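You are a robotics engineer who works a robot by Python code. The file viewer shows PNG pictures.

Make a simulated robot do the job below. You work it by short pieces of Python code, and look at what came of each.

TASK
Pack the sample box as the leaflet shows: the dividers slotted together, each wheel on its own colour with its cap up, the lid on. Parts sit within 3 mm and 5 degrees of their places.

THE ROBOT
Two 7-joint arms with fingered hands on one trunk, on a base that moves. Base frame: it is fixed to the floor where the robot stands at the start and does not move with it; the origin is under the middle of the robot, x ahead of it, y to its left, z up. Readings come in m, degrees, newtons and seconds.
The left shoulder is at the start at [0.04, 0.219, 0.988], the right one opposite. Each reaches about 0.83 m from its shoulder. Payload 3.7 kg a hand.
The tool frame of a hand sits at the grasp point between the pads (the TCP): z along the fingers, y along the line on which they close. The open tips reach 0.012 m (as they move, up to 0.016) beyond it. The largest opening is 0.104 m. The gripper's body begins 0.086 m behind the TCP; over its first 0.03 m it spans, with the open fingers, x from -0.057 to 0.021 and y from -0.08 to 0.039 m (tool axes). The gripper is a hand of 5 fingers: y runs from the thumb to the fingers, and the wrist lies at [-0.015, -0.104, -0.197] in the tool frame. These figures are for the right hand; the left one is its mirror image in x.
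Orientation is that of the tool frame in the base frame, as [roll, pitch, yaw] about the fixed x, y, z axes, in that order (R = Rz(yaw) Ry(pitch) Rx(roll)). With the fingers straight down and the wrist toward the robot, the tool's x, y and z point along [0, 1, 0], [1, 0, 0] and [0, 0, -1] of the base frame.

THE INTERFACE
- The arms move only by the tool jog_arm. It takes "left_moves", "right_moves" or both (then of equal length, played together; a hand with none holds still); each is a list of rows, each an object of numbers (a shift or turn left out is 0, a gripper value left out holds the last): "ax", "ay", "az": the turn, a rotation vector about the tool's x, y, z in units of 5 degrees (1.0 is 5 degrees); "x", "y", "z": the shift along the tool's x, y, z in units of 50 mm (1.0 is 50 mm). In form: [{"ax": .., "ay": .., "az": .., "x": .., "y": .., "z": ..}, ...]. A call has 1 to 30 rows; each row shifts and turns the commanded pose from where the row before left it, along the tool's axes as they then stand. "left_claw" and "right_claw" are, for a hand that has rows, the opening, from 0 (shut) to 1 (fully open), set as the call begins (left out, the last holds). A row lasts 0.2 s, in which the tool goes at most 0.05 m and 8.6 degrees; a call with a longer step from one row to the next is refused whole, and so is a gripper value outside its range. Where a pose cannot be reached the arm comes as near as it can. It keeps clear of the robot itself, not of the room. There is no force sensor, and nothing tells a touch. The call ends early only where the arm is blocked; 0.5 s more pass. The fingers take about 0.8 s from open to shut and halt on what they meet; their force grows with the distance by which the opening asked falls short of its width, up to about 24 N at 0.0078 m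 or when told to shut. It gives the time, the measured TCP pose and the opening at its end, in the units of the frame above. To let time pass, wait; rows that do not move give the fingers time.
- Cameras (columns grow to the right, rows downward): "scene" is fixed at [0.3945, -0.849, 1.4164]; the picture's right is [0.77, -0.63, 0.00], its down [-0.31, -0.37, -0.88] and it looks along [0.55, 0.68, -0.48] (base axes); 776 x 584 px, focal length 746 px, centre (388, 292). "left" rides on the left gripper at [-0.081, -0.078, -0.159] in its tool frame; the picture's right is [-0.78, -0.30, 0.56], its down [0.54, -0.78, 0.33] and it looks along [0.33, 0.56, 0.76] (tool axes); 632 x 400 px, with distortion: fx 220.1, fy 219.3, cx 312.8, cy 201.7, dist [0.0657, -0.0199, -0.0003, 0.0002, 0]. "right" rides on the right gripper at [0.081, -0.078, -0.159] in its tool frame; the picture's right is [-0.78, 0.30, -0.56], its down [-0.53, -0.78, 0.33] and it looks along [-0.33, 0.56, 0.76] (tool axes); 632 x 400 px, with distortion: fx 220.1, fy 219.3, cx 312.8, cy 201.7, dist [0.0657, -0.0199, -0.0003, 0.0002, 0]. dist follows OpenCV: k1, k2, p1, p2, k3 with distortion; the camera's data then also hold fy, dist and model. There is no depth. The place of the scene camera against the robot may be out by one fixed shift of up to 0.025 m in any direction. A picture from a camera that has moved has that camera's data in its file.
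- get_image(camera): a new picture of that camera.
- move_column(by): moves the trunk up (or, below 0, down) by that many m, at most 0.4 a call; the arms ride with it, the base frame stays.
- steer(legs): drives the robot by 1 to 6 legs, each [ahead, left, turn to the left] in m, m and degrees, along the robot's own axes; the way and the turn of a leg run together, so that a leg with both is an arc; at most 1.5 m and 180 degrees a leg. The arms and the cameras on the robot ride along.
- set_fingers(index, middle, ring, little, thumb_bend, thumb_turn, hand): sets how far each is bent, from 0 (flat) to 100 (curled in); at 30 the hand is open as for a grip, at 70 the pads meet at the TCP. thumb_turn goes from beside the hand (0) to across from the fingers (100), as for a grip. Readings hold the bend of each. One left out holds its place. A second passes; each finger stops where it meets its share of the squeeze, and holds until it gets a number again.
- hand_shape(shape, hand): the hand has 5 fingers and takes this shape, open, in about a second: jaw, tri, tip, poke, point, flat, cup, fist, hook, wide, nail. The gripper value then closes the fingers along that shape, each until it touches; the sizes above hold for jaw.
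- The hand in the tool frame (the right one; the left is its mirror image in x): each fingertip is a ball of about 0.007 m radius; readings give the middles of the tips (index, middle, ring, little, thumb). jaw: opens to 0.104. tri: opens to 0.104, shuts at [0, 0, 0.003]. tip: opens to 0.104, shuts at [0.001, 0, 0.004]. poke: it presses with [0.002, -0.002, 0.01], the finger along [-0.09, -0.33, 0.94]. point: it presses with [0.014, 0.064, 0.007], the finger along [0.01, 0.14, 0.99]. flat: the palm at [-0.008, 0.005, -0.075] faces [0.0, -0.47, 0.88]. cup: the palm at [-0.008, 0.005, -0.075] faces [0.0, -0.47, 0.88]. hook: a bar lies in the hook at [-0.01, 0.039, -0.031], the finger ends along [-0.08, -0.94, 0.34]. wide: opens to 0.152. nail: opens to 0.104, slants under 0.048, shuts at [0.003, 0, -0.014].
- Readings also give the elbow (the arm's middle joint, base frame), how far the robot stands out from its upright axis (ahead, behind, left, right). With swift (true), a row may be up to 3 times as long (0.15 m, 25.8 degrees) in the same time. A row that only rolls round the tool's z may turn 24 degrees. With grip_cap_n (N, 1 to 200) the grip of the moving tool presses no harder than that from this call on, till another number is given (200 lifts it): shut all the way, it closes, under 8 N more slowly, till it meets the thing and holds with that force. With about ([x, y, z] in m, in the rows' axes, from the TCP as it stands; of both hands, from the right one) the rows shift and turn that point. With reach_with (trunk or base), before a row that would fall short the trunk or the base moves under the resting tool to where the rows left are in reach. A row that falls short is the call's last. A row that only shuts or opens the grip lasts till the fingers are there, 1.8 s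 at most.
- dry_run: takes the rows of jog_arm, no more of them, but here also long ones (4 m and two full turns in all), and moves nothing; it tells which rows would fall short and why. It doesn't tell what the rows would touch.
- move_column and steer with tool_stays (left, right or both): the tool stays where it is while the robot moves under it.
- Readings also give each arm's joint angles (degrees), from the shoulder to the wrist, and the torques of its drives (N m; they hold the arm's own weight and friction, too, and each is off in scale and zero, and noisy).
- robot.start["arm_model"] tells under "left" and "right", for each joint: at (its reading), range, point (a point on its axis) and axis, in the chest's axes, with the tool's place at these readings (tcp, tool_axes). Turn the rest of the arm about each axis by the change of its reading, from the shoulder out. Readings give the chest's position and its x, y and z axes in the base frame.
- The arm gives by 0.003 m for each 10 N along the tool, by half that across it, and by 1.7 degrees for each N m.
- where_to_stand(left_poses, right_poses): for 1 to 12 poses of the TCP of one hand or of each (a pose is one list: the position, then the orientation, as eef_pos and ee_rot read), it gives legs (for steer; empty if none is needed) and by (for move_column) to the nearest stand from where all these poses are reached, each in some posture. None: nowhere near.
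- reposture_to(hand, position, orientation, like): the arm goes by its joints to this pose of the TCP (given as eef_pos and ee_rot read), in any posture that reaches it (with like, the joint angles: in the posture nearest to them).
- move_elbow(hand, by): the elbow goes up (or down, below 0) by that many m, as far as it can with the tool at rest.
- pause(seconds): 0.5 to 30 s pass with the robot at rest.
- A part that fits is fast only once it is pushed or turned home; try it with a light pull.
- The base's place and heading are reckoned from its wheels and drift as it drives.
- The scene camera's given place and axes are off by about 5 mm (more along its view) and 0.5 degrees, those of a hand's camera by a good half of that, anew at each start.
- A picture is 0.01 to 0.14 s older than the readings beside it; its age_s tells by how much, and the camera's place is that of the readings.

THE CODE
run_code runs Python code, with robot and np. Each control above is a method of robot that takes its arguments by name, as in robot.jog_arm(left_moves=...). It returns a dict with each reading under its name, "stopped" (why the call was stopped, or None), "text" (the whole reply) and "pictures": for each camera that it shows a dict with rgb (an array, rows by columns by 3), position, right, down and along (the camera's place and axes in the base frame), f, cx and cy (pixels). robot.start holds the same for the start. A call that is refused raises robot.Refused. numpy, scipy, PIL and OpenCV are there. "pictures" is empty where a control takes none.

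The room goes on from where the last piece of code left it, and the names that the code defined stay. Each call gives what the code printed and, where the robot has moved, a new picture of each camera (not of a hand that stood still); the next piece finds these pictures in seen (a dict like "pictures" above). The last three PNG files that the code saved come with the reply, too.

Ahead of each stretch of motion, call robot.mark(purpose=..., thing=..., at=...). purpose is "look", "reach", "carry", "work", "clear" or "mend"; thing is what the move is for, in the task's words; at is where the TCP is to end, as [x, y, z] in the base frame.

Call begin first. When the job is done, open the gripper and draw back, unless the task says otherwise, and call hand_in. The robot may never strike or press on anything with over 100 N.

Request:
begin()

```text
The code runs in /workdir/runs/start0.
time: 0.0
left_eef_pos: [0.5673, 0.2015, 1.0621]
left_ee_rot: [-179.9, -0.1, 90.0]
left_finger_gap: 0.1037
left_shape: jaw
left_bend: [30.0, 30.0, 30.0, 30.0, 30.0, 97.0]
left_fingertips: [[-0.0063, 0.0588, 0.0037], [0.0106, 0.0599, 0.0046], [0.0282, 0.0602, -0.0005], [0.0425, 0.0573, -0.0184], [-0.0002, -0.0584, 0.0022]]
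left_joint angles: [94.5, 24.5, -37.7, 77.4, 49.3, -114.2, 29.7]
left_joint torques: [14.93, -0.58, 3.91, 3.82, -0.3, 0.71, 0.04]
left_elbow: [0.3301, 0.3408, 1.0253]
right_eef_pos: [0.521, -0.2792, 1.0915]
right_ee_rot: [-179.8, 0.0, 90.0]
right_finger_gap: 0.1037
right_shape: jaw
right_bend: [30.0, 30.0, 30.0, 30.0, 30.0, 97.0]
right_fingertips: [[0.0062, 0.0574, 0.0036], [-0.011, 0.0586, 0.0035], [-0.0274, 0.0592, 0.0002], [-0.0428, 0.0577, -0.0187], [0.0004, -0.059, 0.0025]]
right_joint angles: [107.5, 43.1, -55.0, 82.2, -107.9, 108.5, -148.2]
right_joint torques: [10.65, -1.83, 5.44, -1.5, -0.52, -0.69, 0.17]
right_elbow: [0.266, -0.4239, 1.0715]
trunk travel left (down, up): [-0.225, 0.246]
robot x, y, heading: [-0.0017, -0.0031, -0.0]
stands out: [0.644, 0.427, 0.417, 0.502]
chest position: [0.0021, -0.0008, 0.9868]
chest axes: [[1.0, 0.0, -0.0021], [0.0, 1.0, 0.0005], [0.0021, -0.0005, 1.0]]
at 0 s; pictures: scene, right, left
```

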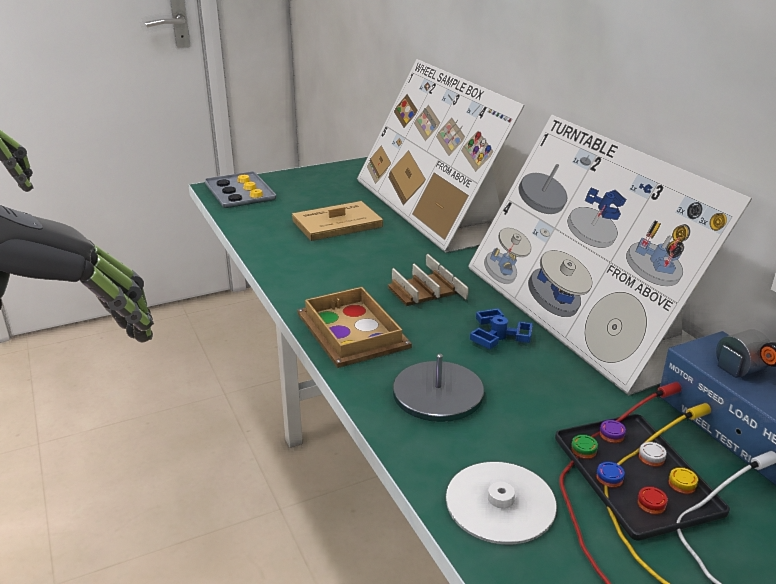

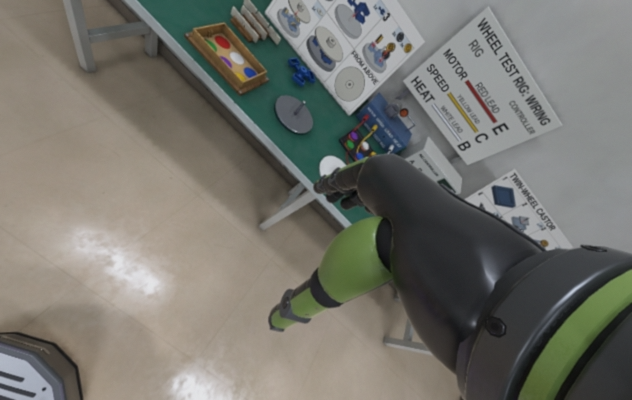

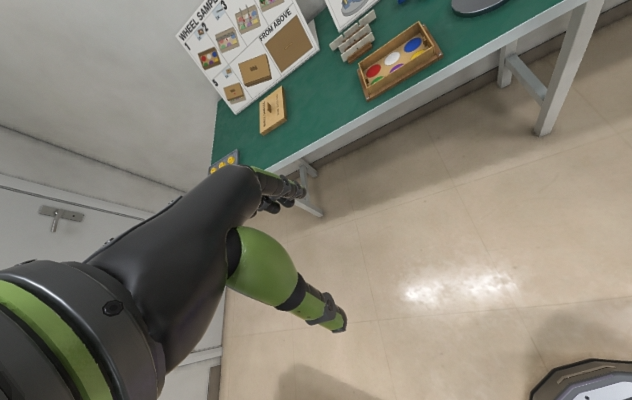

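```python
from PIL import Image
import numpy as np, cv2
print(robot.start.keys())
P=robot.start['pictures']
for k,v in P.items():
    print(k,{a:(b if a!='rgb' else b.shape) for a,b in v.items()})
def crop(img,box,s,name):
    im=Image.fromarray(img).crop(box); im=im.resize((im.width*s,im.height*s),Image.LANCZOS); im.save(name)
sc=P['scene']['rgb']
crop(sc,(345,50,535,260),5,'a.png')
crop(sc,(280,230,480,380),6,'b.png')
crop(sc,(540,380,776,560),5,'c.png')
print(robot.start['arm_model'])
print([m for m in dir(robot) if not m.startswith('_')])
```

```text
dict_keys(['stopped', 'text', 'time', 'left_eef_pos', 'left_ee_rot', 'left_finger_gap', 'left_shape', 'left_bend', 'left_fingertips', 'left_joint angles', 'left_joint torques', 'left_elbow', 'right_eef_pos', 'right_ee_rot', 'right_finger_gap', 'right_shape', 'right_bend', 'right_fingertips', 'right_joint angles', 'right_joint torques', 'right_elbow', 'trunk travel left (down, up)', 'robot x, y, heading', 'stands out', 'chest position', 'chest axes', 'pictures', 'arm_model'])
scene {'position': array([ 0.3945, -0.849 ,  1.4164]), 'right': array([ 0.7745, -0.6326,  0.    ]), 'down': array([-0.3054, -0.3739, -0.8758]), 'along': array([ 0.554 ,  0.6783, -0.4827]), 'f': 745.6, 'cx': 388.0, 'cy': 292.0, 'age_s': 0.113, 'rgb': (584, 776, 3)}
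right {'position': array([ 0.4411, -0.1967,  1.2507]), 'right': array([ 0.2957, -0.7759,  0.5571]), 'down': array([-0.7774, -0.5344, -0.3316]), 'along': array([ 0.5551, -0.3351, -0.7613]), 'f': 220.1, 'cx': 312.8, 'cy': 201.7, 'fy': 219.3, 'dist': array([ 0.0657, -0.0199, -0.0003,  0.0002,  0.    ]), 'model': 'radial', 'age_s': 0.092, 'rgb': (400, 632, 3)}
left {'position': array([0.49  , 0.1213, 1.2209]), 'right': array([-0.2955, -0.7766, -0.5564]), 'down': array([-0.7773,  0.534 , -0.3325]), 'along': array([ 0.5553,  0.3342, -0.7615]), 'f': 220.1, 'cx': 312.8, 'cy': 201.7, 'fy': 219.3, 'dist': array([ 0.0657, -0.0199, -0.0003,  0.0002,  0.    ]), 'model': 'radial', 'age_s': 0.116, 'rgb': (400, 632, 3)}
{'left': {'at': [94.47, 24.46, -37.67, 77.38, 49.32, -114.24, 29.75], 'range': [[-66.0, 170.0], [-23.0, 147.0], [-147.0, 147.0], [2.0, 144.0], [-164.0, 164.0], [-115.0, 115.0], [-172.0, 172.0]], 'point': [[0.038, 0.1511, 0.0006], [0.038, 0.2196, 0.0006], [0.1243, 0.259, 0.0075], [0.3296, 0.3398, 0.0398], [0.3823, 0.308, 0.1132], [0.4585, 0.218, 0.2736], [0.4917, 0.218, 0.2298]], 'axis': [[0.0, -1.0, 0.0005], [-0.08, 0.0005, 0.9968], [-0.9074, -0.4141, -0.0726], [0.3755, -0.7208, -0.5826], [-0.3826, 0.4519, -0.8058], [-0.3954, -0.8684, -0.2993], [-0.6043, 0.0005, 0.7968]], 'slides': [False, False, False, False, False, False, False], 'tcp': [0.5635, 0.2029, 0.0767], 'tool_axes': [[0.0001, 1.0, -0.0006], [1.0, -0.0001, 0.0031], [0.0031, -0.0006, -1.0]]}, 'right': {'at': [107.48, 43.07, -54.97, 82.16, -107.86, 108.47, -148.23], 'range': [[-66.0, 170.0], [-23.0, 147.0], [-147.0, 147.0], [2.0, 144.0], [-164.0, 164.0], [-115.0, 115.0], [-172.0, 172.0]], 'point': [[0.038, -0.1501, 0.0007], [0.038, -0.2187, 0.0008], [0.1042, -0.2836, 0.0218], [0.2661, -0.4233, 0.0853], [0.3211, -0.3916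, 0.157], [0.411, -0.2921, 0.3042], [0.4442, -0.2921, 0.2604]], 'axis': [[0.0, -1.0, 0.0005], [0.3023, -0.0005, -0.9532], [0.6964, -0.6827, 0.2212], [-0.6212, -0.4191, 0.6622], [0.4511, 0.4998, 0.7394], [-0.4194, 0.85, -0.3187], [0.6043, -0.0006, -0.7968]], 'slides': [False, False, False, False, False, False, False], 'tcp': [0.516, -0.2772, 0.1072], 'tool_axes': [[0.0001, 1.0, -0.0006], [1.0, -0.0001, 0.0031], [0.0031, -0.0006, -1.0]]}}
['Refused', 'start']
at 0 s; pictures: a.png, b.png, c.png
```

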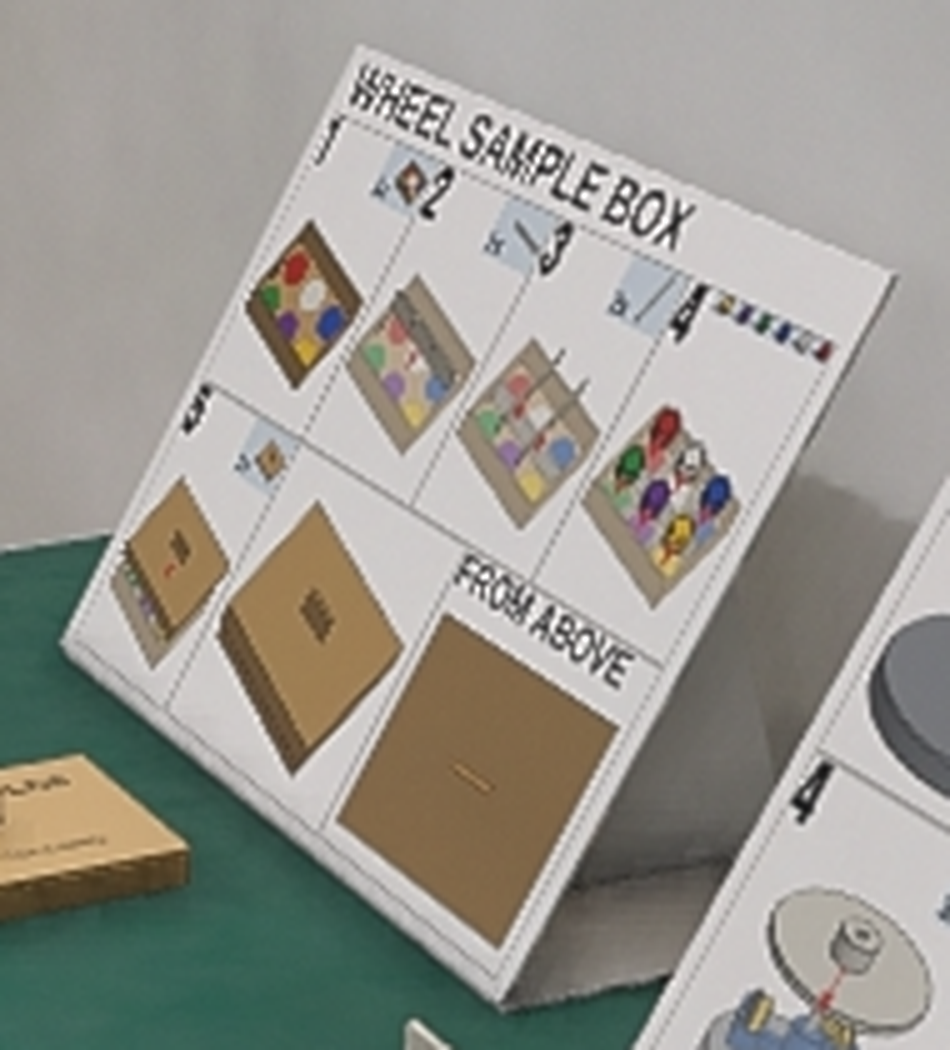

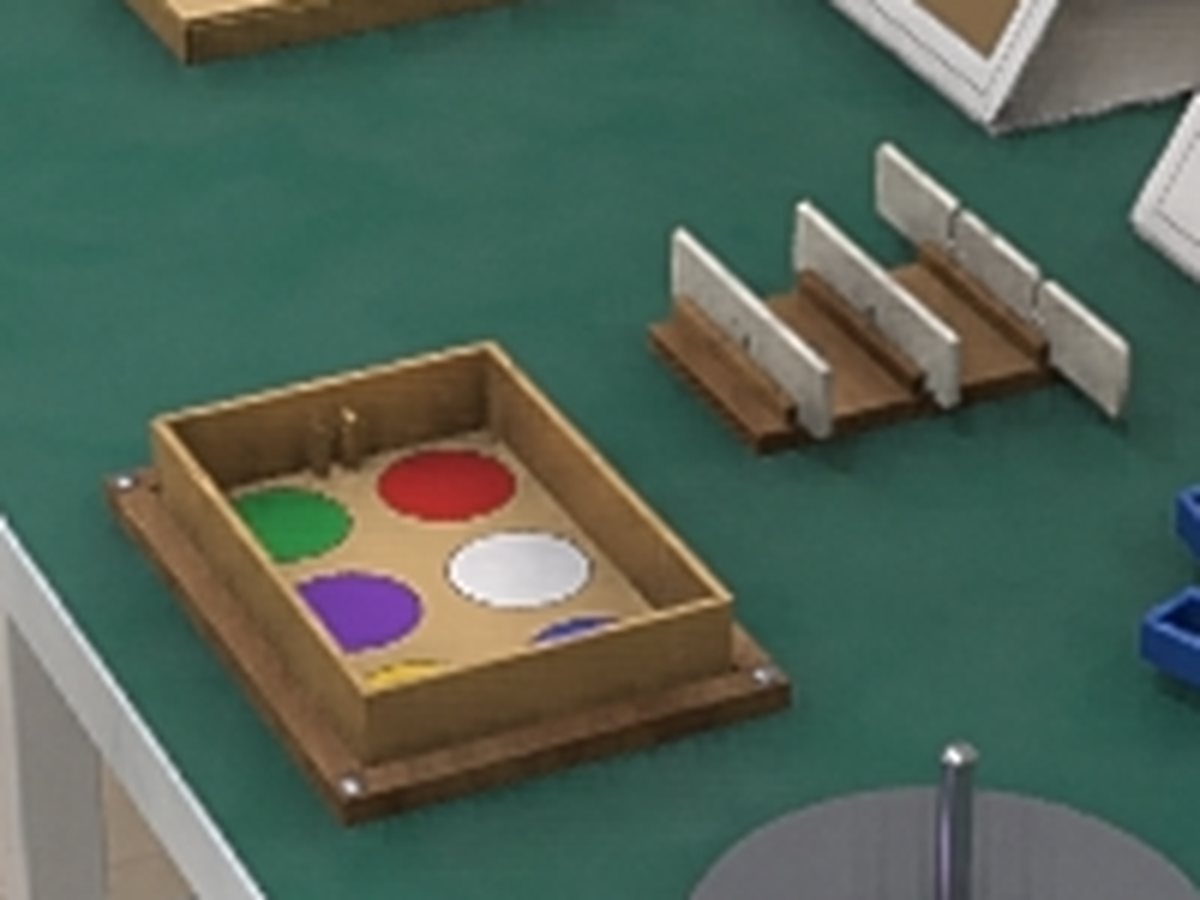

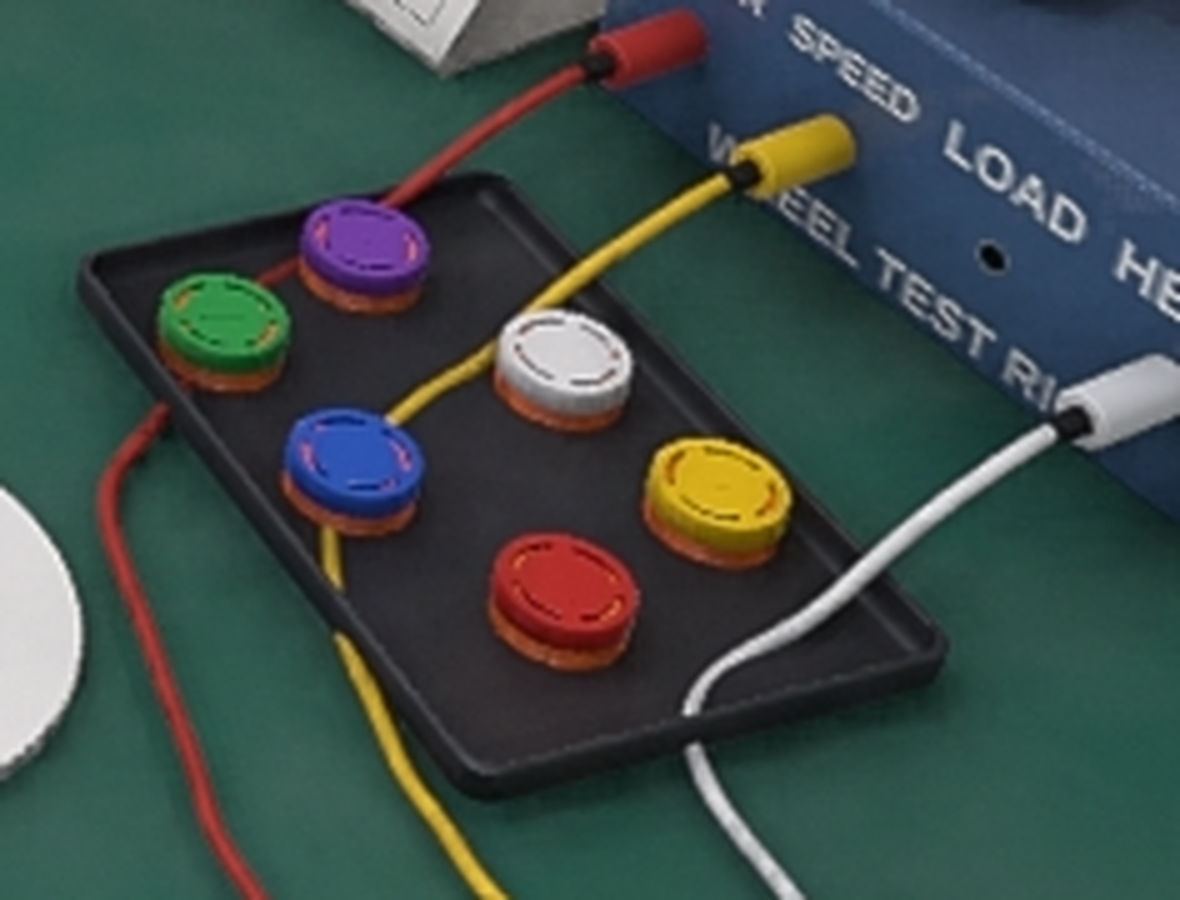

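```python
import time
from scipy.spatial.transform import Rotation as Rot
def grab(cam,n=6):
    ims=[];
    for i in range(n):
        r=robot.get_image(camera=cam); p=r['pictures'][cam]; ims.append(p['rgb'].astype(np.float32))
    q=dict(p); q['rgb']=np.clip(np.mean(ims,0),0,255).astype(np.uint8); q['std']=float(np.std(ims,0).mean())
    return q
def ray(c,uv):
    uv=np.array(uv,float).reshape(-1,2)
    if 'dist' in c:
        K=np.array([[c['f'],0,c['cx']],[0,c['fy'],c['cy']],[0,0,1]])
        n=cv2.undistortPointsIter(uv.reshape(-1,1,2),K,np.array(c['dist'],float),None,None,(3,100,1e-10)).reshape(-1,2)
    else:
        n=(uv-[c['cx'],c['cy']])/c['f']
    d=n[:,:1]*c['right']+n[:,1:]*c['down']+c['along']
    return d/np.linalg.norm(d,axis=1,keepdims=True)
def proj(c,X):
    X=np.array(X,float).reshape(-1,3)-c['position']
    x=X@c['right'];y=X@c['down'];z=X@c['along']
    a=x/z;b=y/z
    if 'dist' in c:
        k1,k2,p1,p2,k3=c['dist'];r2=a*a+b*b;s=1+k1*r2+k2*r2*r2+k3*r2**3
        a,b=a*s+2*p1*a*b+p2*(r2+2*a*a),b*s+p1*(r2+2*b*b)+2*p2*a*b
        return np.c_[a*c['f']+c['cx'],b*c['fy']+c['cy']]
    return np.c_[a*c['f']+c['cx'],b*c['f']+c['cy']]
def onz(c,uv,z):
    d=ray(c,uv);t=(z-c['position'][2])/d[:,2];return c['position']+d*t[:,None]
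def tri(obs):
    A=np.zeros((3,3));b=np.zeros(3)
    for c,uv in obs:
        d=ray(c,uv)[0];M=np.eye(3)-np.outer(d,d);A+=M;b+=M@c['position']
    X=np.linalg.solve(A,b)
    return X,[np.round(proj(c,X)[0]-uv,1) for c,uv in obs]
def zoom(c,box,s,name,grid=10,pts=None,lines=None,gamma=1.0):
    from PIL import ImageDraw
    img=c['rgb'] if isinstance(c,dict) else c
    if gamma!=1: img=(255*(img/255.)**gamma).astype(np.uint8)
    im=Image.fromarray(img).crop(box); im=im.resize((im.width*s,im.height*s),Image.BICUBIC)
    d=ImageDraw.Draw(im)
    T=lambda u,v:((u-box[0]+.5)*s,(v-box[1]+.5)*s)
    if grid:
        for u in range((box[0]//grid+1)*grid,box[2],grid):
            x=T(u,0)[0]; d.line([(x,0),(x,8)],fill=(255,255,0)); d.text((x+2,8),str(u),fill=(255,255,0))
        for v in range((box[1]//grid+1)*grid,box[3],grid):
            y=T(0,v)[1]; d.line([(0,y),(8,y)],fill=(255,255,0)); d.text((10,y-5),str(v),fill=(255,255,0))
    if pts is not None:
        for u,v in pts:
            x,y=T(u,v); d.line([(x-4,y),(x+4,y)],fill=(255,0,255)); d.line([(x,y-4),(x,y+4)],fill=(255,0,255))
    if lines is not None:
        for L in lines:
            d.line([T(*p) for p in L],fill=(0,255,255))
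    im.save(name)
S0=grab('scene',10);L0=grab('left',10);R0=grab('right',10)
print(S0['std'],L0['std'],R0['std'])
zoom(S0,(290,240,480,375),7,'a.png')
zoom(L0,(240,0,460,140),6,'b.png')
zoom(R0,(175,0,425,200),5,'c.png')
```

```text
0.728723406791687 5.422034740447998 4.26309061050415
at 0 s; pictures: a.png, b.png, c.png
```

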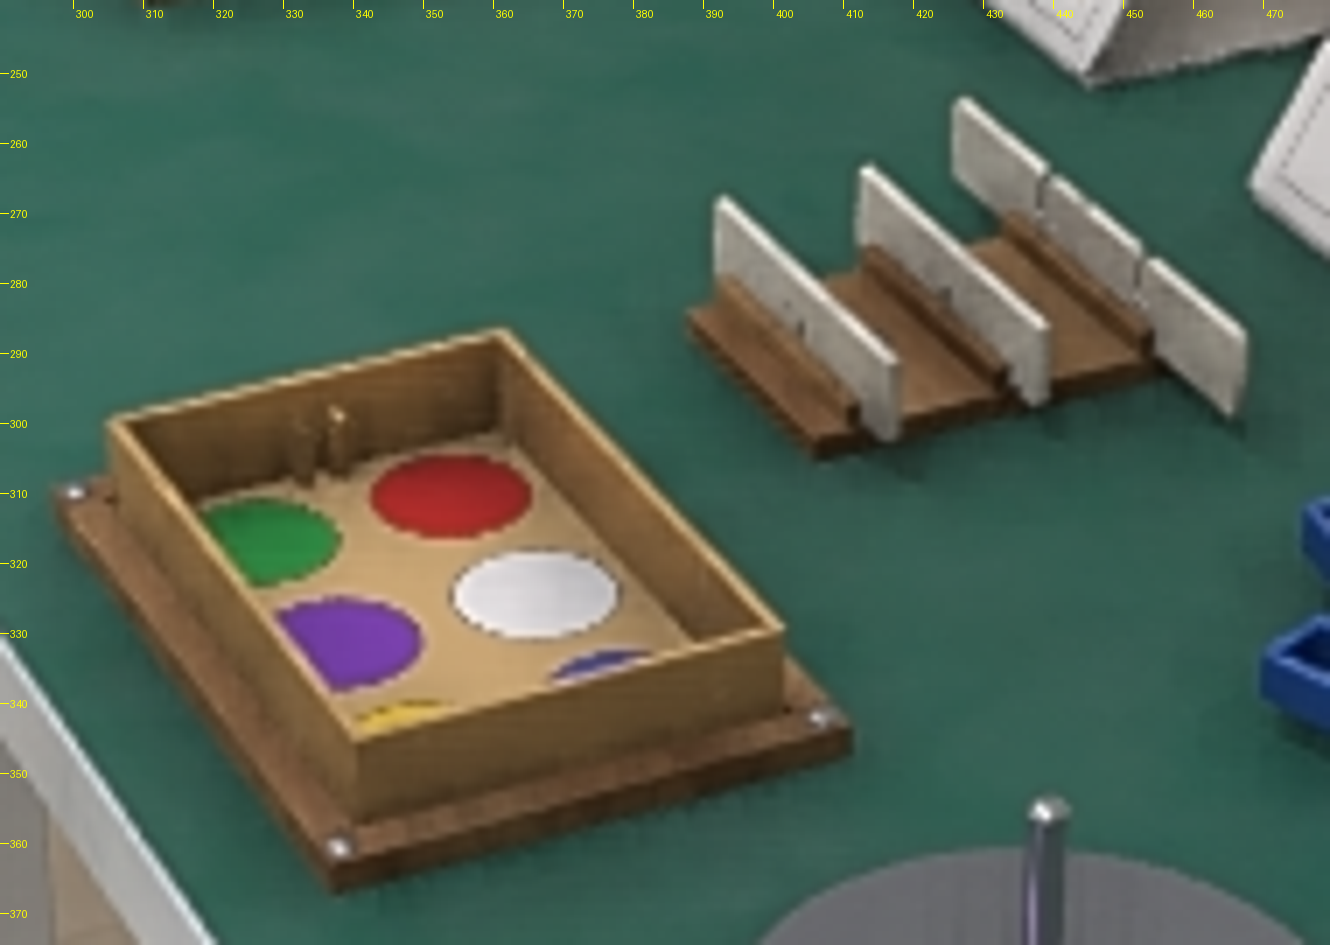

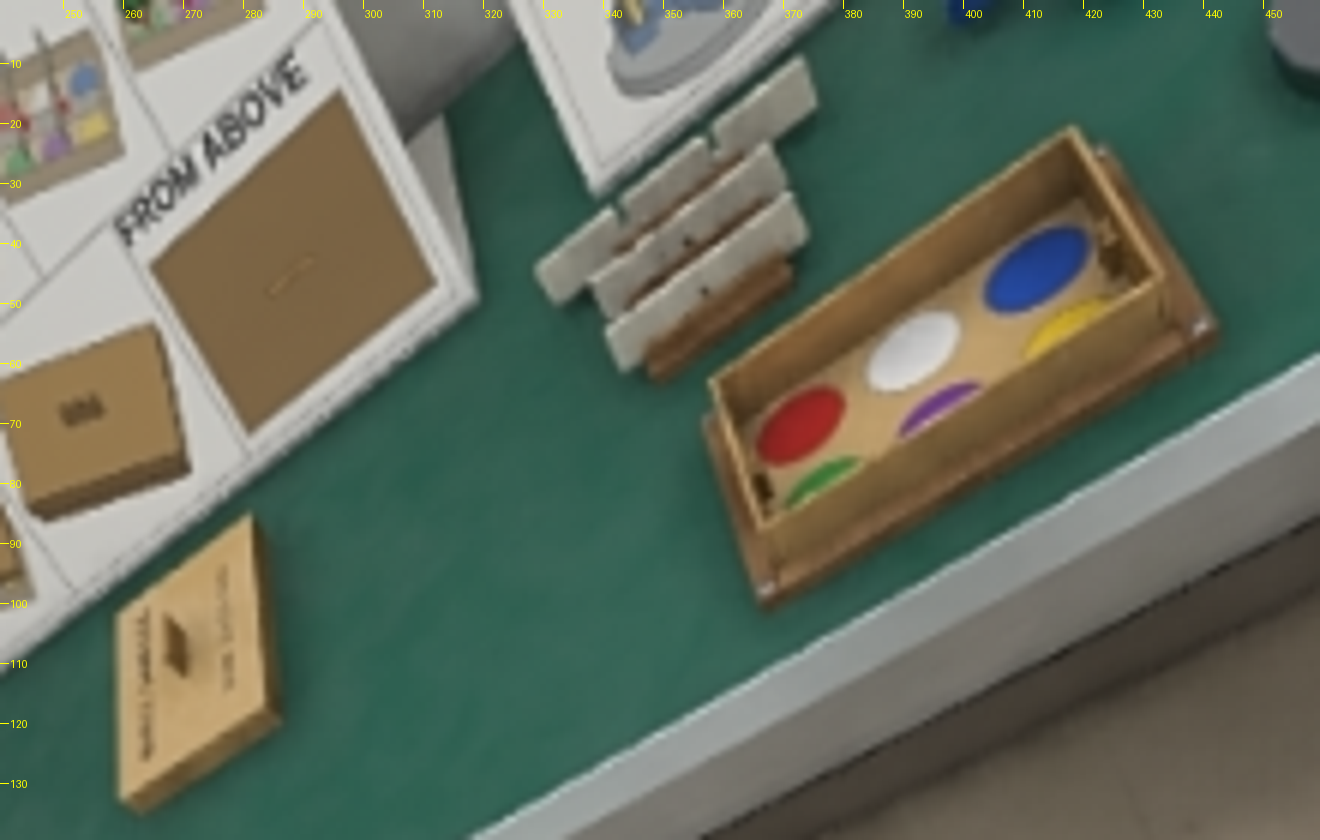

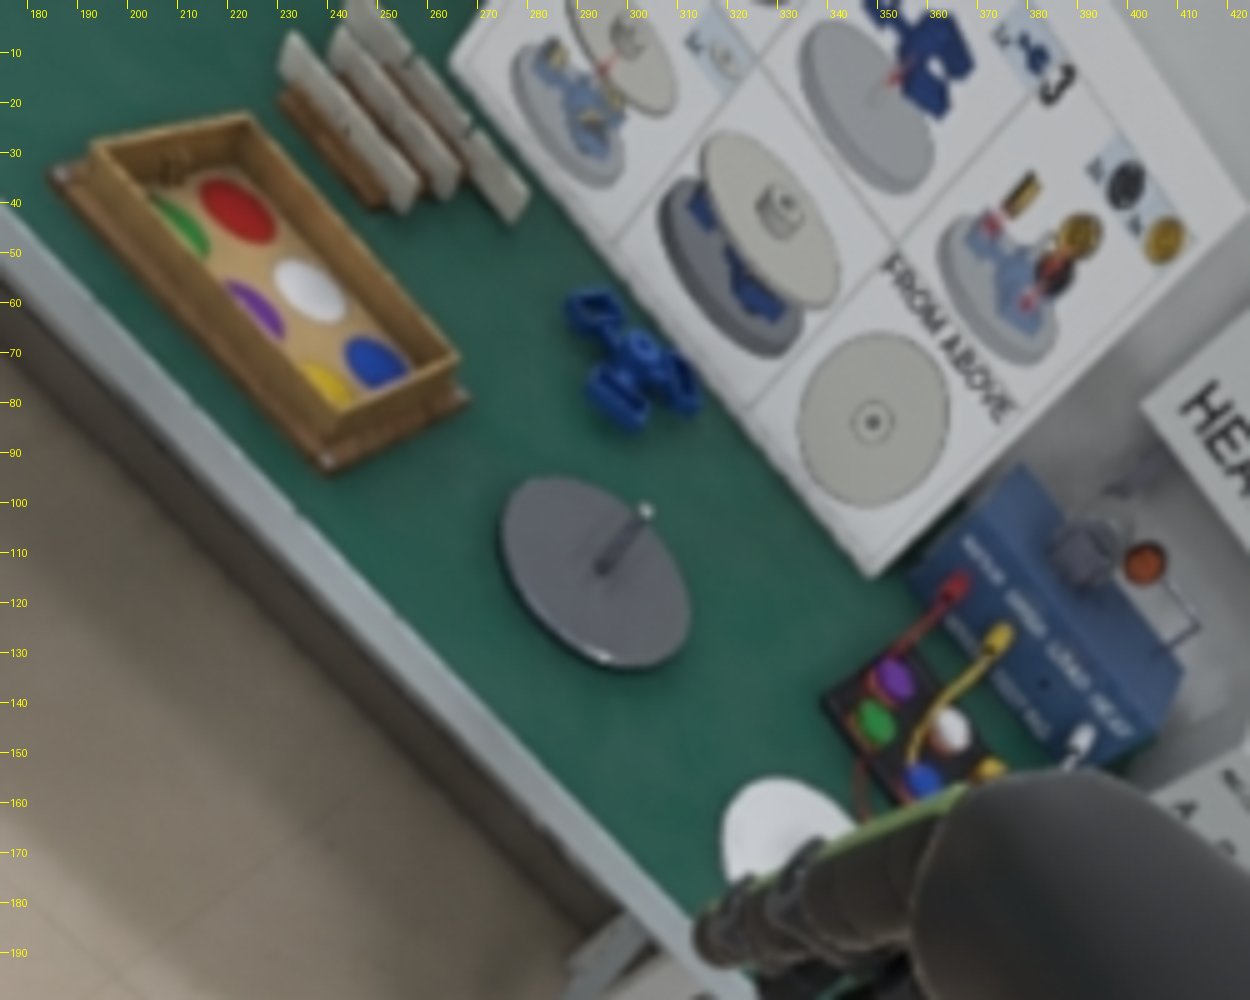

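```python
def px(box,s): return lambda x,y:np.array([box[0]+x/s-.5,box[1]+y/s-.5])
a=px((290,240),7);b=px((240,0),6);c=px((175,0),5)
np.set_printoptions(precision=4,suppress=True,linewidth=150)
pts={
'boxNL':(a(109,420),b(765,529),c(93,146)),
'boxFL':(a(503,328),b(709,381),c(247,114)),
'boxFR':(a(786,628),b(1073,126),c(460,357)),
'boxNR':(a(357,741),b(1165,276),c(340,411)),
'red':(a(451,496),b(801,425),c(238,211)),
'white':(a(535,594),b(914,350),c(309,291)),
'scrNL':(a(75,492),b(767,590),c(61,176)),
'scrNR':(a(339,848),b(1201,326),c(327,461)),
'd1L':(a(722,197),b(606,326),c(293,32)),
'd1R':(a(896,357),b(789,193),c(419,180)),
'd2L':(a(867,166),b(592,285),c(343,25)),
'd2R':(a(1045,323),b(767,142),c(459,169)),
'd3R':(a(1243,332),b(803,57),c(529,193)),
}
for k,(p,q,r) in pts.items():
    X,e=tri([(L0,q),(R0,r)]); X2,e2=tri([(S0,p),(L0,q),(R0,r)])
    print(k,X,e,X2,e2, proj(S0,X)[0]-p)
```

```text
boxNL [0.9634 0.0536 0.829 ] [array([0.3, 0.4]), array([ 0.2, -0.4])] [0.961  0.0531 0.8268] [array([ 1.7, -3.7]), array([1.2, 1.4]), array([-0.3,  1.1])] [ 2.6417 -5.5339]
boxFL [1.0655 0.0329 0.8265] [array([0.2, 0.4]), array([ 0.2, -0.4])] [1.0601 0.0322 0.826 ] [array([ 1.6, -3.7]), array([1.4, 1.2]), array([-0.6,  0.7])] [ 3.9366 -5.0457]
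boxFR [ 1.0308 -0.112   0.8266] [array([0.1, 0.2]), array([ 0.1, -0.2])] [ 1.0272 -0.1123  0.8245] [array([ 2. , -4.6]), array([1.3, 1.5]), array([-0.6,  1.1])] [ 3.6201 -6.6337]
boxNR [ 0.9323 -0.0887  0.8276] [array([0.1, 0.2]), array([ 0.1, -0.1])] [ 0.9295 -0.0893  0.8245] [array([ 2.5, -5.2]), array([1.4, 1.8]), array([-0.6,  1.5])] [ 3.7395 -7.7157]
red [1.0318 0.0133 0.8029] [array([0.3, 0.4]), array([ 0.3, -0.4])] [1.0292 0.0127 0.8003] [array([ 1.7, -4.1]), array([1.2, 1.5]), array([-0.3,  1. ])] [ 2.7357 -6.0998]
white [ 1.0202 -0.0338  0.803 ] [array([0.3, 0.5]), array([ 0.3, -0.4])] [ 1.018  -0.0343  0.8   ] [array([ 1.8, -4.4]), array([1.3, 1.7]), array([-0.3,  1. ])] [ 2.7037 -6.6017]
scrNL [0.9601 0.0636 0.8064] [array([0.3, 0.5]), array([ 0.3, -0.5])] [0.9571 0.0631 0.8045] [array([ 1.9, -3.8]), array([1.3, 1.5]), array([-0.4,  0.9])] [ 3.1765 -5.4599]
scrNR [ 0.9239 -0.094   0.8053] [array([0.3, 0.6]), array([ 0.3, -0.4])] [ 0.9205 -0.0943  0.8032] [array([ 2.6, -4.7]), array([1.6, 2. ]), array([-0.5,  0.9])] [ 4.2545 -6.8205]
d1L [1.1449 0.05   0.8303] [array([0.4, 0.6]), array([ 0.3, -0.6])] [1.1415 0.0494 0.8285] [array([ 1.2, -3.7]), array([1.3, 1.4]), array([-0.3,  0.7])] [ 2.451 -5.297]
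d1R [ 1.1293 -0.038   0.8263] [array([0.2, 0.3]), array([ 0.1, -0.2])] [ 1.1233 -0.0383  0.8261] [array([ 1.6, -3.7]), array([1.3, 1.1]), array([-0.7,  0.7])] [ 4.1797 -4.9973]
d2L [1.1903 0.0421 0.8258] [array([0., 0.]), array([0., 0.])] [1.1829 0.0413 0.8264] [array([ 1.3, -3.2]), array([1. , 0.6]), array([-0.8,  0.8])] [ 4.1087 -4.2412]
d2R [ 1.1686 -0.0469  0.8264] [array([0.4, 0.7]), array([ 0.3, -0.6])] [ 1.1629 -0.0472  0.8258] [array([ 1.5, -3.9]), array([1.5, 1.6]), array([-0.4,  0.4])] [ 3.8177 -5.2799]
d3R [ 1.2026 -0.0813  0.8257] [array([0.1, 0.2]), array([ 0.1, -0.2])] [ 1.1958 -0.0812  0.8258] [array([ 1.4, -3.6]), array([1.2, 1. ]), array([-0.7,  0.6])] [ 4.3265 -4.7662]
at 0 s; pictures: none, as the robot has not moved
```

```python
from scipy.optimize import least_squares
def adj(c,p):
    q=dict(c);Rm=Rot.from_rotvec(p[3:6]).as_matrix()
    q['position']=c['position']+p[:3]
    for k in('right','down','along'): q[k]=Rm@c[k]
    return q
XX={k:tri([(L0,q),(R0,r)])[0] for k,(p,q,r) in pts.items()}
def res(p):
    C=adj(S0,p);return np.r_[np.concatenate([proj(C,XX[k])[0]-pts[k][0] for k in pts]),p[:3]/0.015*.7,p[3:]/0.006*.7]
s=least_squares(res,np.zeros(6));print(s.x,np.abs(s.fun).mean())
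S=adj(S0,s.x)
zoom(S0,(280,185,400,255),10,'a.png')
zoom(S0,(545,380,776,560),6,'b.png')
zoom(S0,(350,50,535,255),6,'c.png',grid=0)
print('edge',onz(S,[(190,184),(290,331),(463,582)],0.79))
print('wheels',onz(S,[(585,443),(613,429),(653,452),(610,472),(683,477),(653,498)],0.812))
print('lid',onz(S,[(293,213),(361,202),(382,219),(311,234)],0.806))
print('leaflet1',onz(S,[(358,179),(445,251)],0.79),'leaflet2',onz(S,[(469,266),(629,395)],0.79))
print('rig',onz(S,[(660,384),(776,484)],0.79))
print('turntable',onz(S,[(439,389)],0.80),onz(S,[(501,503)],0.795))
```

```text
[ 0.0077 -0.0001  0.0176 -0.0036  0.0065 -0.0014] 0.4540331716198648
edge [[ 1.0995  0.7514  0.79  ]
 [ 0.9254  0.0427  0.79  ]
 [ 0.7975 -0.4871  0.79  ]]
wheels [[ 1.0495 -0.4456  0.812 ]
 [ 1.0991 -0.4515  0.812 ]
 [ 1.1005 -0.5093  0.812 ]
 [ 1.0303 -0.4971  0.812 ]
 [ 1.0897 -0.557   0.812 ]
 [ 1.0327 -0.5541  0.812 ]]
lid [[1.1735 0.4143 0.806 ]
 [1.3221 0.3703 0.806 ]
 [1.2994 0.2688 0.806 ]
 [1.1431 0.3016 0.806 ]]
leaflet1 [[1.4285 0.5214 0.79  ]
 [1.3196 0.0975 0.79  ]] leaflet2 [[ 1.3105  0.0218  0.79  ]
 [ 1.2032 -0.4068  0.79  ]]
rig [[ 1.26   -0.4198  0.79  ]
 [ 1.1898 -0.6247  0.79  ]]
turntable [[ 0.996 -0.235  0.8  ]] [[ 0.9066 -0.4382  0.795 ]]
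at 0 s; pictures: a.png, b.png, c.png
```

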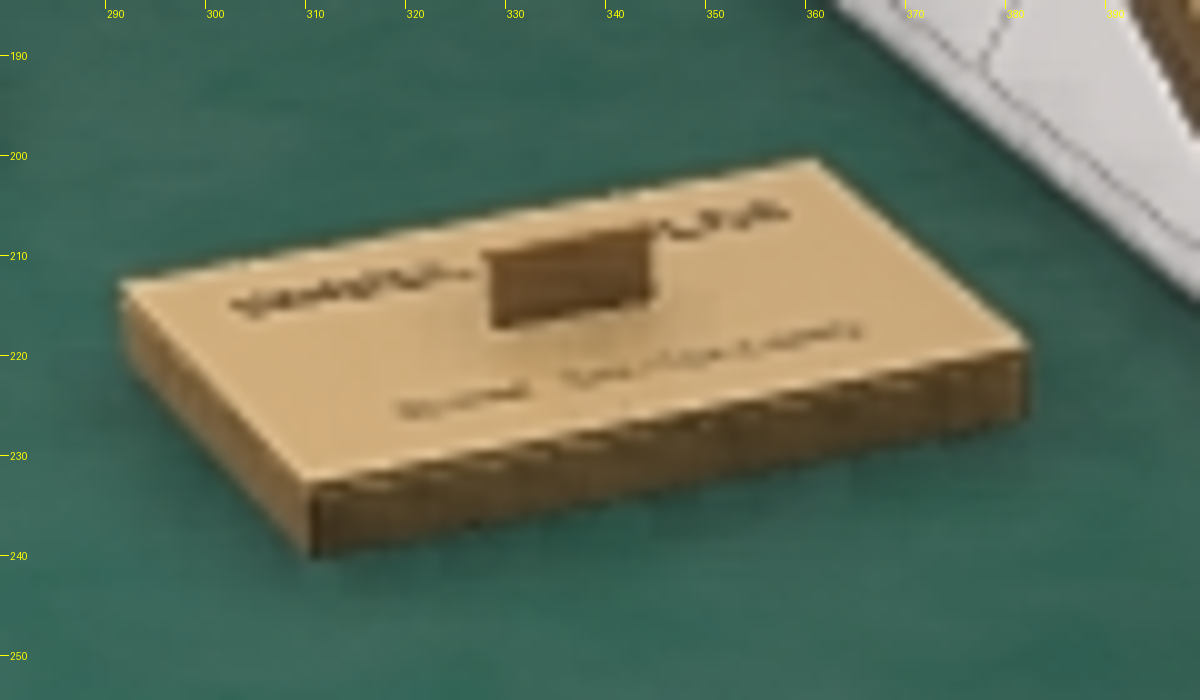

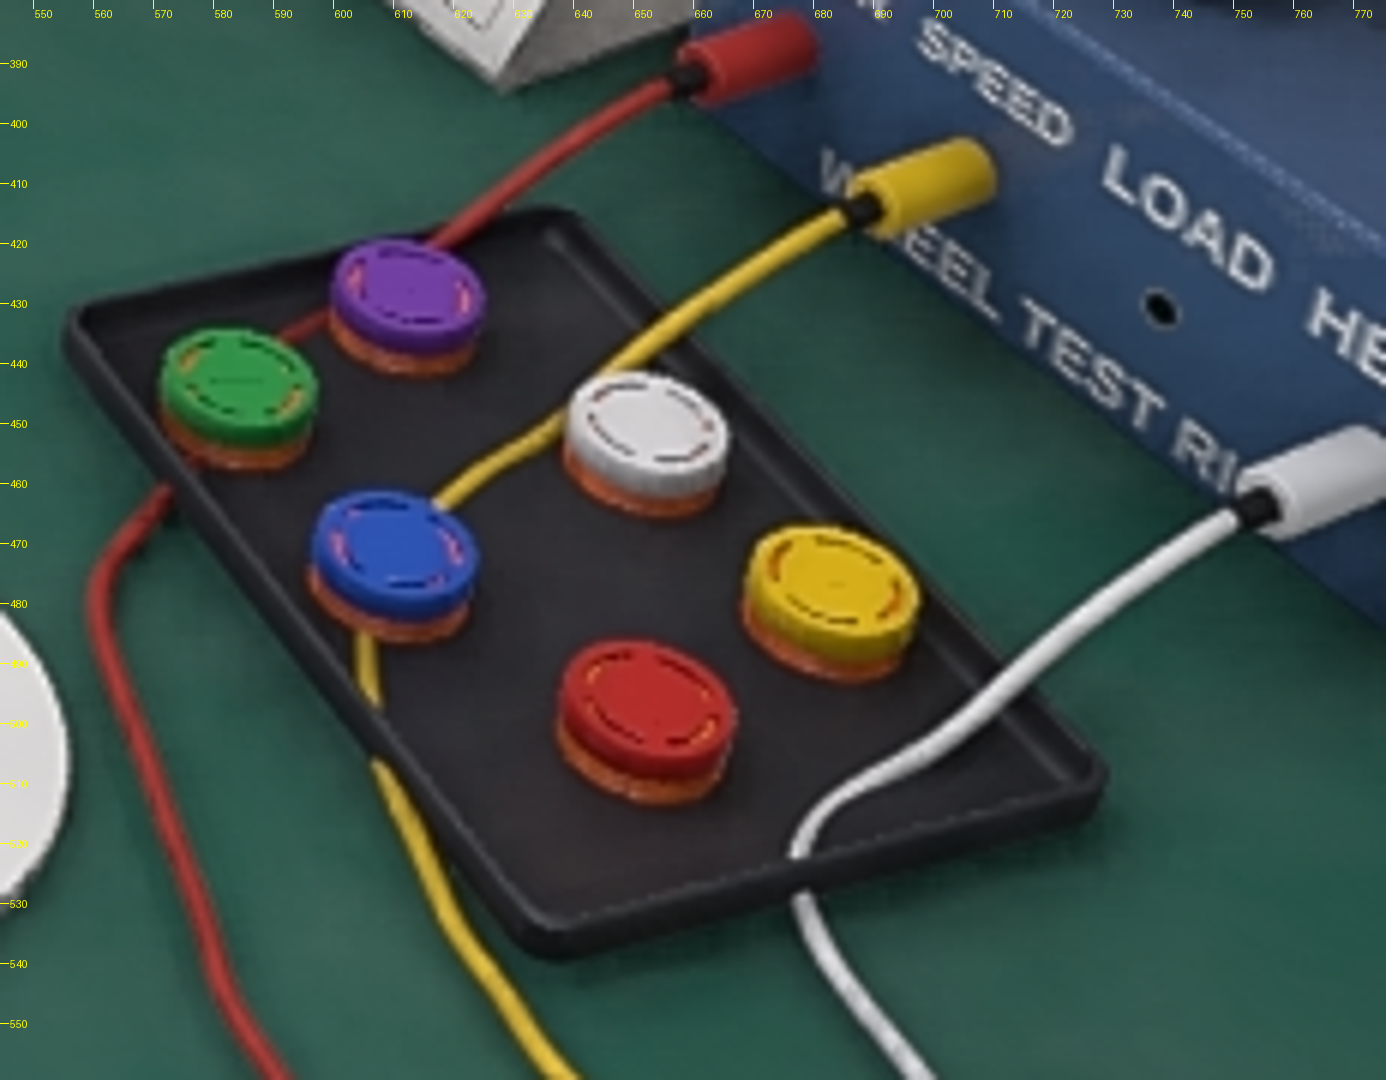

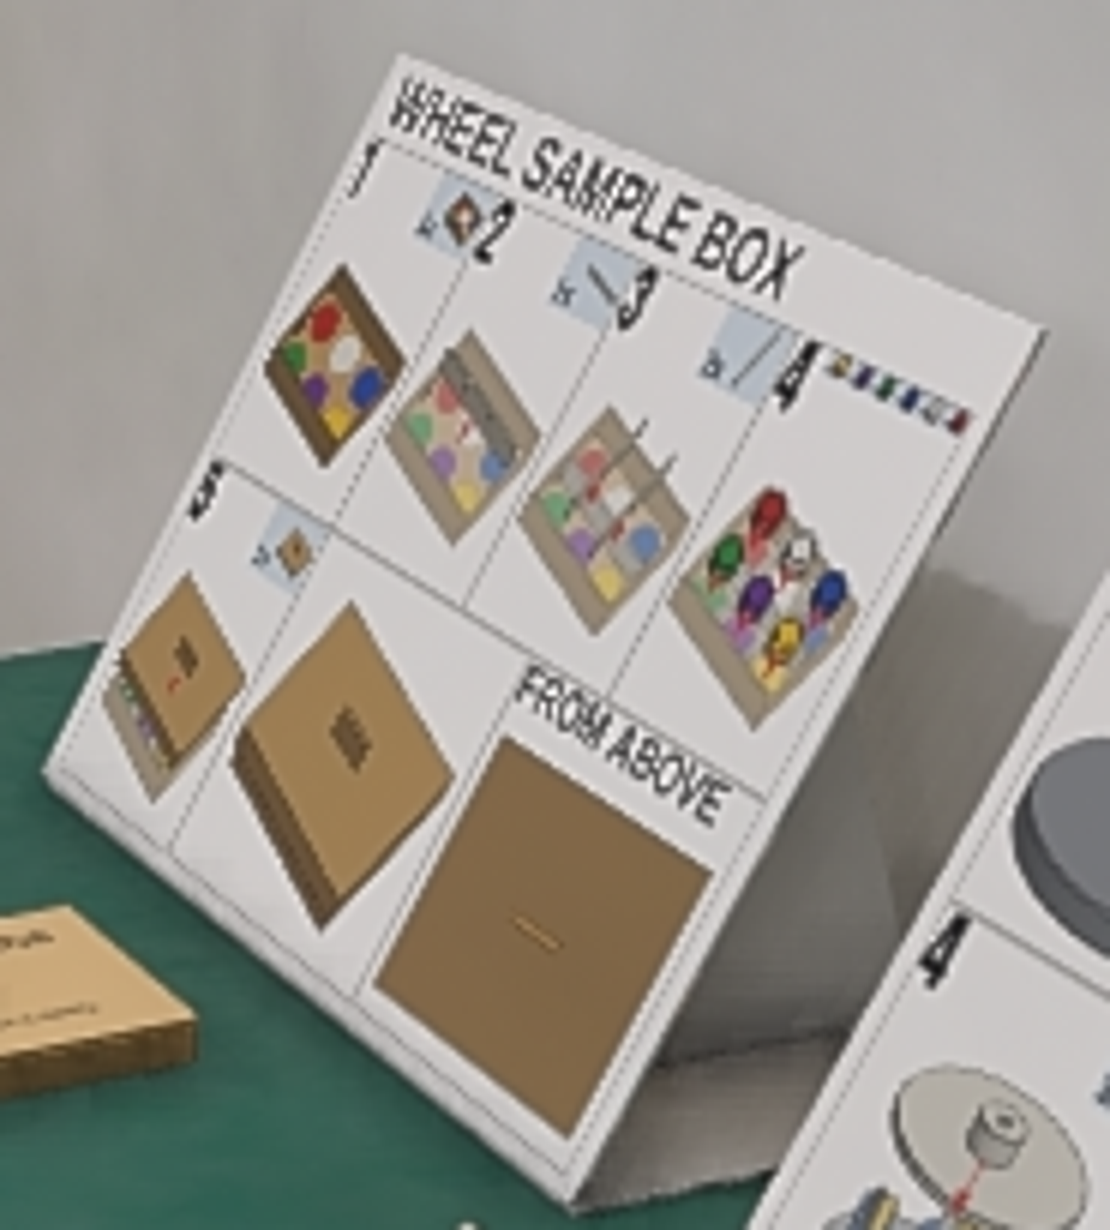

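```python
AM=robot.start['arm_model']
def fk(hand,q,full=False):
    m=AM[hand];R=np.eye(3);t=np.zeros(3);ps=[];ax=[]
    for i in range(7):
        p=np.array(m['point'][i]);a_=np.array(m['axis'][i]);a_=a_/np.linalg.norm(a_)
        ps.append(R@p+t);ax.append(R@a_)
        Ri=Rot.from_rotvec(a_*np.radians(q[i]-m['at'][i])).as_matrix()
        t=R@(p-Ri@p)+t;R=R@Ri
    P_=R@np.array(m['tcp'])+t;Rt=R@np.array(m['tool_axes']).T
    return (P_,Rt,np.array(ps),np.array(ax)) if full else (P_,Rt)
def ik(hand,p,R,q0,chest,w=0.02):
    cp,cR=chest;pl=cR.T@(p-cp);Rl=cR.T@R
    rg=np.array(AM[hand]['range']);q0=np.clip(q0,rg[:,0]+1,rg[:,1]-1)
    def f(q):
        P_,Rt=fk(hand,q);return np.r_[(P_-pl)*1000,np.degrees(Rot.from_matrix(Rl.T@Rt).as_rotvec())*3,w*(q-q0)]
    s=least_squares(f,q0,bounds=(rg[:,0],rg[:,1]),max_nfev=60)
    return s.x,np.linalg.norm(s.fun[:6])
def Rz(d): return Rot.from_euler('z',d,degrees=True).as_matrix()
def Rdown(yaw,tilt=0,side=0):
    # yaw: heading of the tool's y axis in the base frame; tilt about the tool's x, side about its y
    return Rz(yaw)@np.array([[0,1,0],[1,0,0],[0,0,-1.]])@Rot.from_euler('x',tilt,degrees=True).as_matrix()@Rot.from_euler('y',side,degrees=True).as_matrix()
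def rpy(R): return list(np.round(Rot.from_matrix(R).as_euler('xyz',degrees=True),3))
TH=-13.0; BC=np.array([0.998,-0.0285,0])
def W(u,v,z): return BC+Rz(TH)@np.array([u,v,z])
def UV(p): return (np.array(p)-BC)@Rz(TH)
print('base corner',onz(R0,[(20,334),(50,342),(75,366),(80,395)],0.25),onz(R0,[(20,334),(50,342),(75,366),(80,395)],0.05))
print('leg',UV(onz(S,[(293,446)],0.0)),UV(onz(L0,[(542,134)],0.0)),UV(onz(R0,[(87,71),(263,229)],0.0)),UV(onz(L0,[(320,216)],0.0)))
rp=[list(W(0.21,0.065,0.825))+rpy(Rdown(TH)),list(W(0,0,0.82))+rpy(Rdown(TH)),list(W(0.22,-0.5,0.81))+rpy(Rdown(TH-45)),list(W(0.22,-0.5,0.81))+rpy(Rdown(TH)),list(W(0,0,0.82))+rpy(Rdown(TH+90)),list(W(0,0,0.82))+rpy(Rdown(TH+45))]
lp=[list(W(0.148,0.411,0.82))+rpy(Rdown(TH+90)),list(W(0,0,0.84))+rpy(Rdown(TH))]
rp=[[float(x) for x in r] for r in rp];lp=[[float(x) for x in r] for r in lp]
print(robot.where_to_stand(right_poses=rp)['text'])
print(robot.where_to_stand(right_poses=rp,left_poses=lp)['text'])
zoom(L0,(0,0,632,400),2,'a.png',grid=50);zoom(R0,(0,0,632,400),2,'b.png',grid=50)
```

```text
base corner [[ 0.2808  0.0085  0.25  ]
 [ 0.2825 -0.0588  0.25  ]
 [ 0.2487 -0.1452  0.25  ]
 [ 0.1951 -0.1987  0.25  ]] [[ 0.2488  0.0495  0.05  ]
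 [ 0.2508 -0.0312  0.05  ]
 [ 0.2102 -0.135   0.05  ]
 [ 0.146  -0.1991  0.05  ]]
leg [[ 0.0893  0.6726 -0.    ]] [[ 0.0852 -0.4388  0.    ]] [[ 0.0837  0.6796  0.    ]
 [ 0.0788 -0.4678  0.    ]] [[0.0883 0.7114 0.    ]]
legs: [[0.675, 0.0, 0.0]]
by: 0.0
legs: [[0.675, 0.0, 0.0]]
by: 0.0
at 0 s; pictures: scene, a.png, b.png
```

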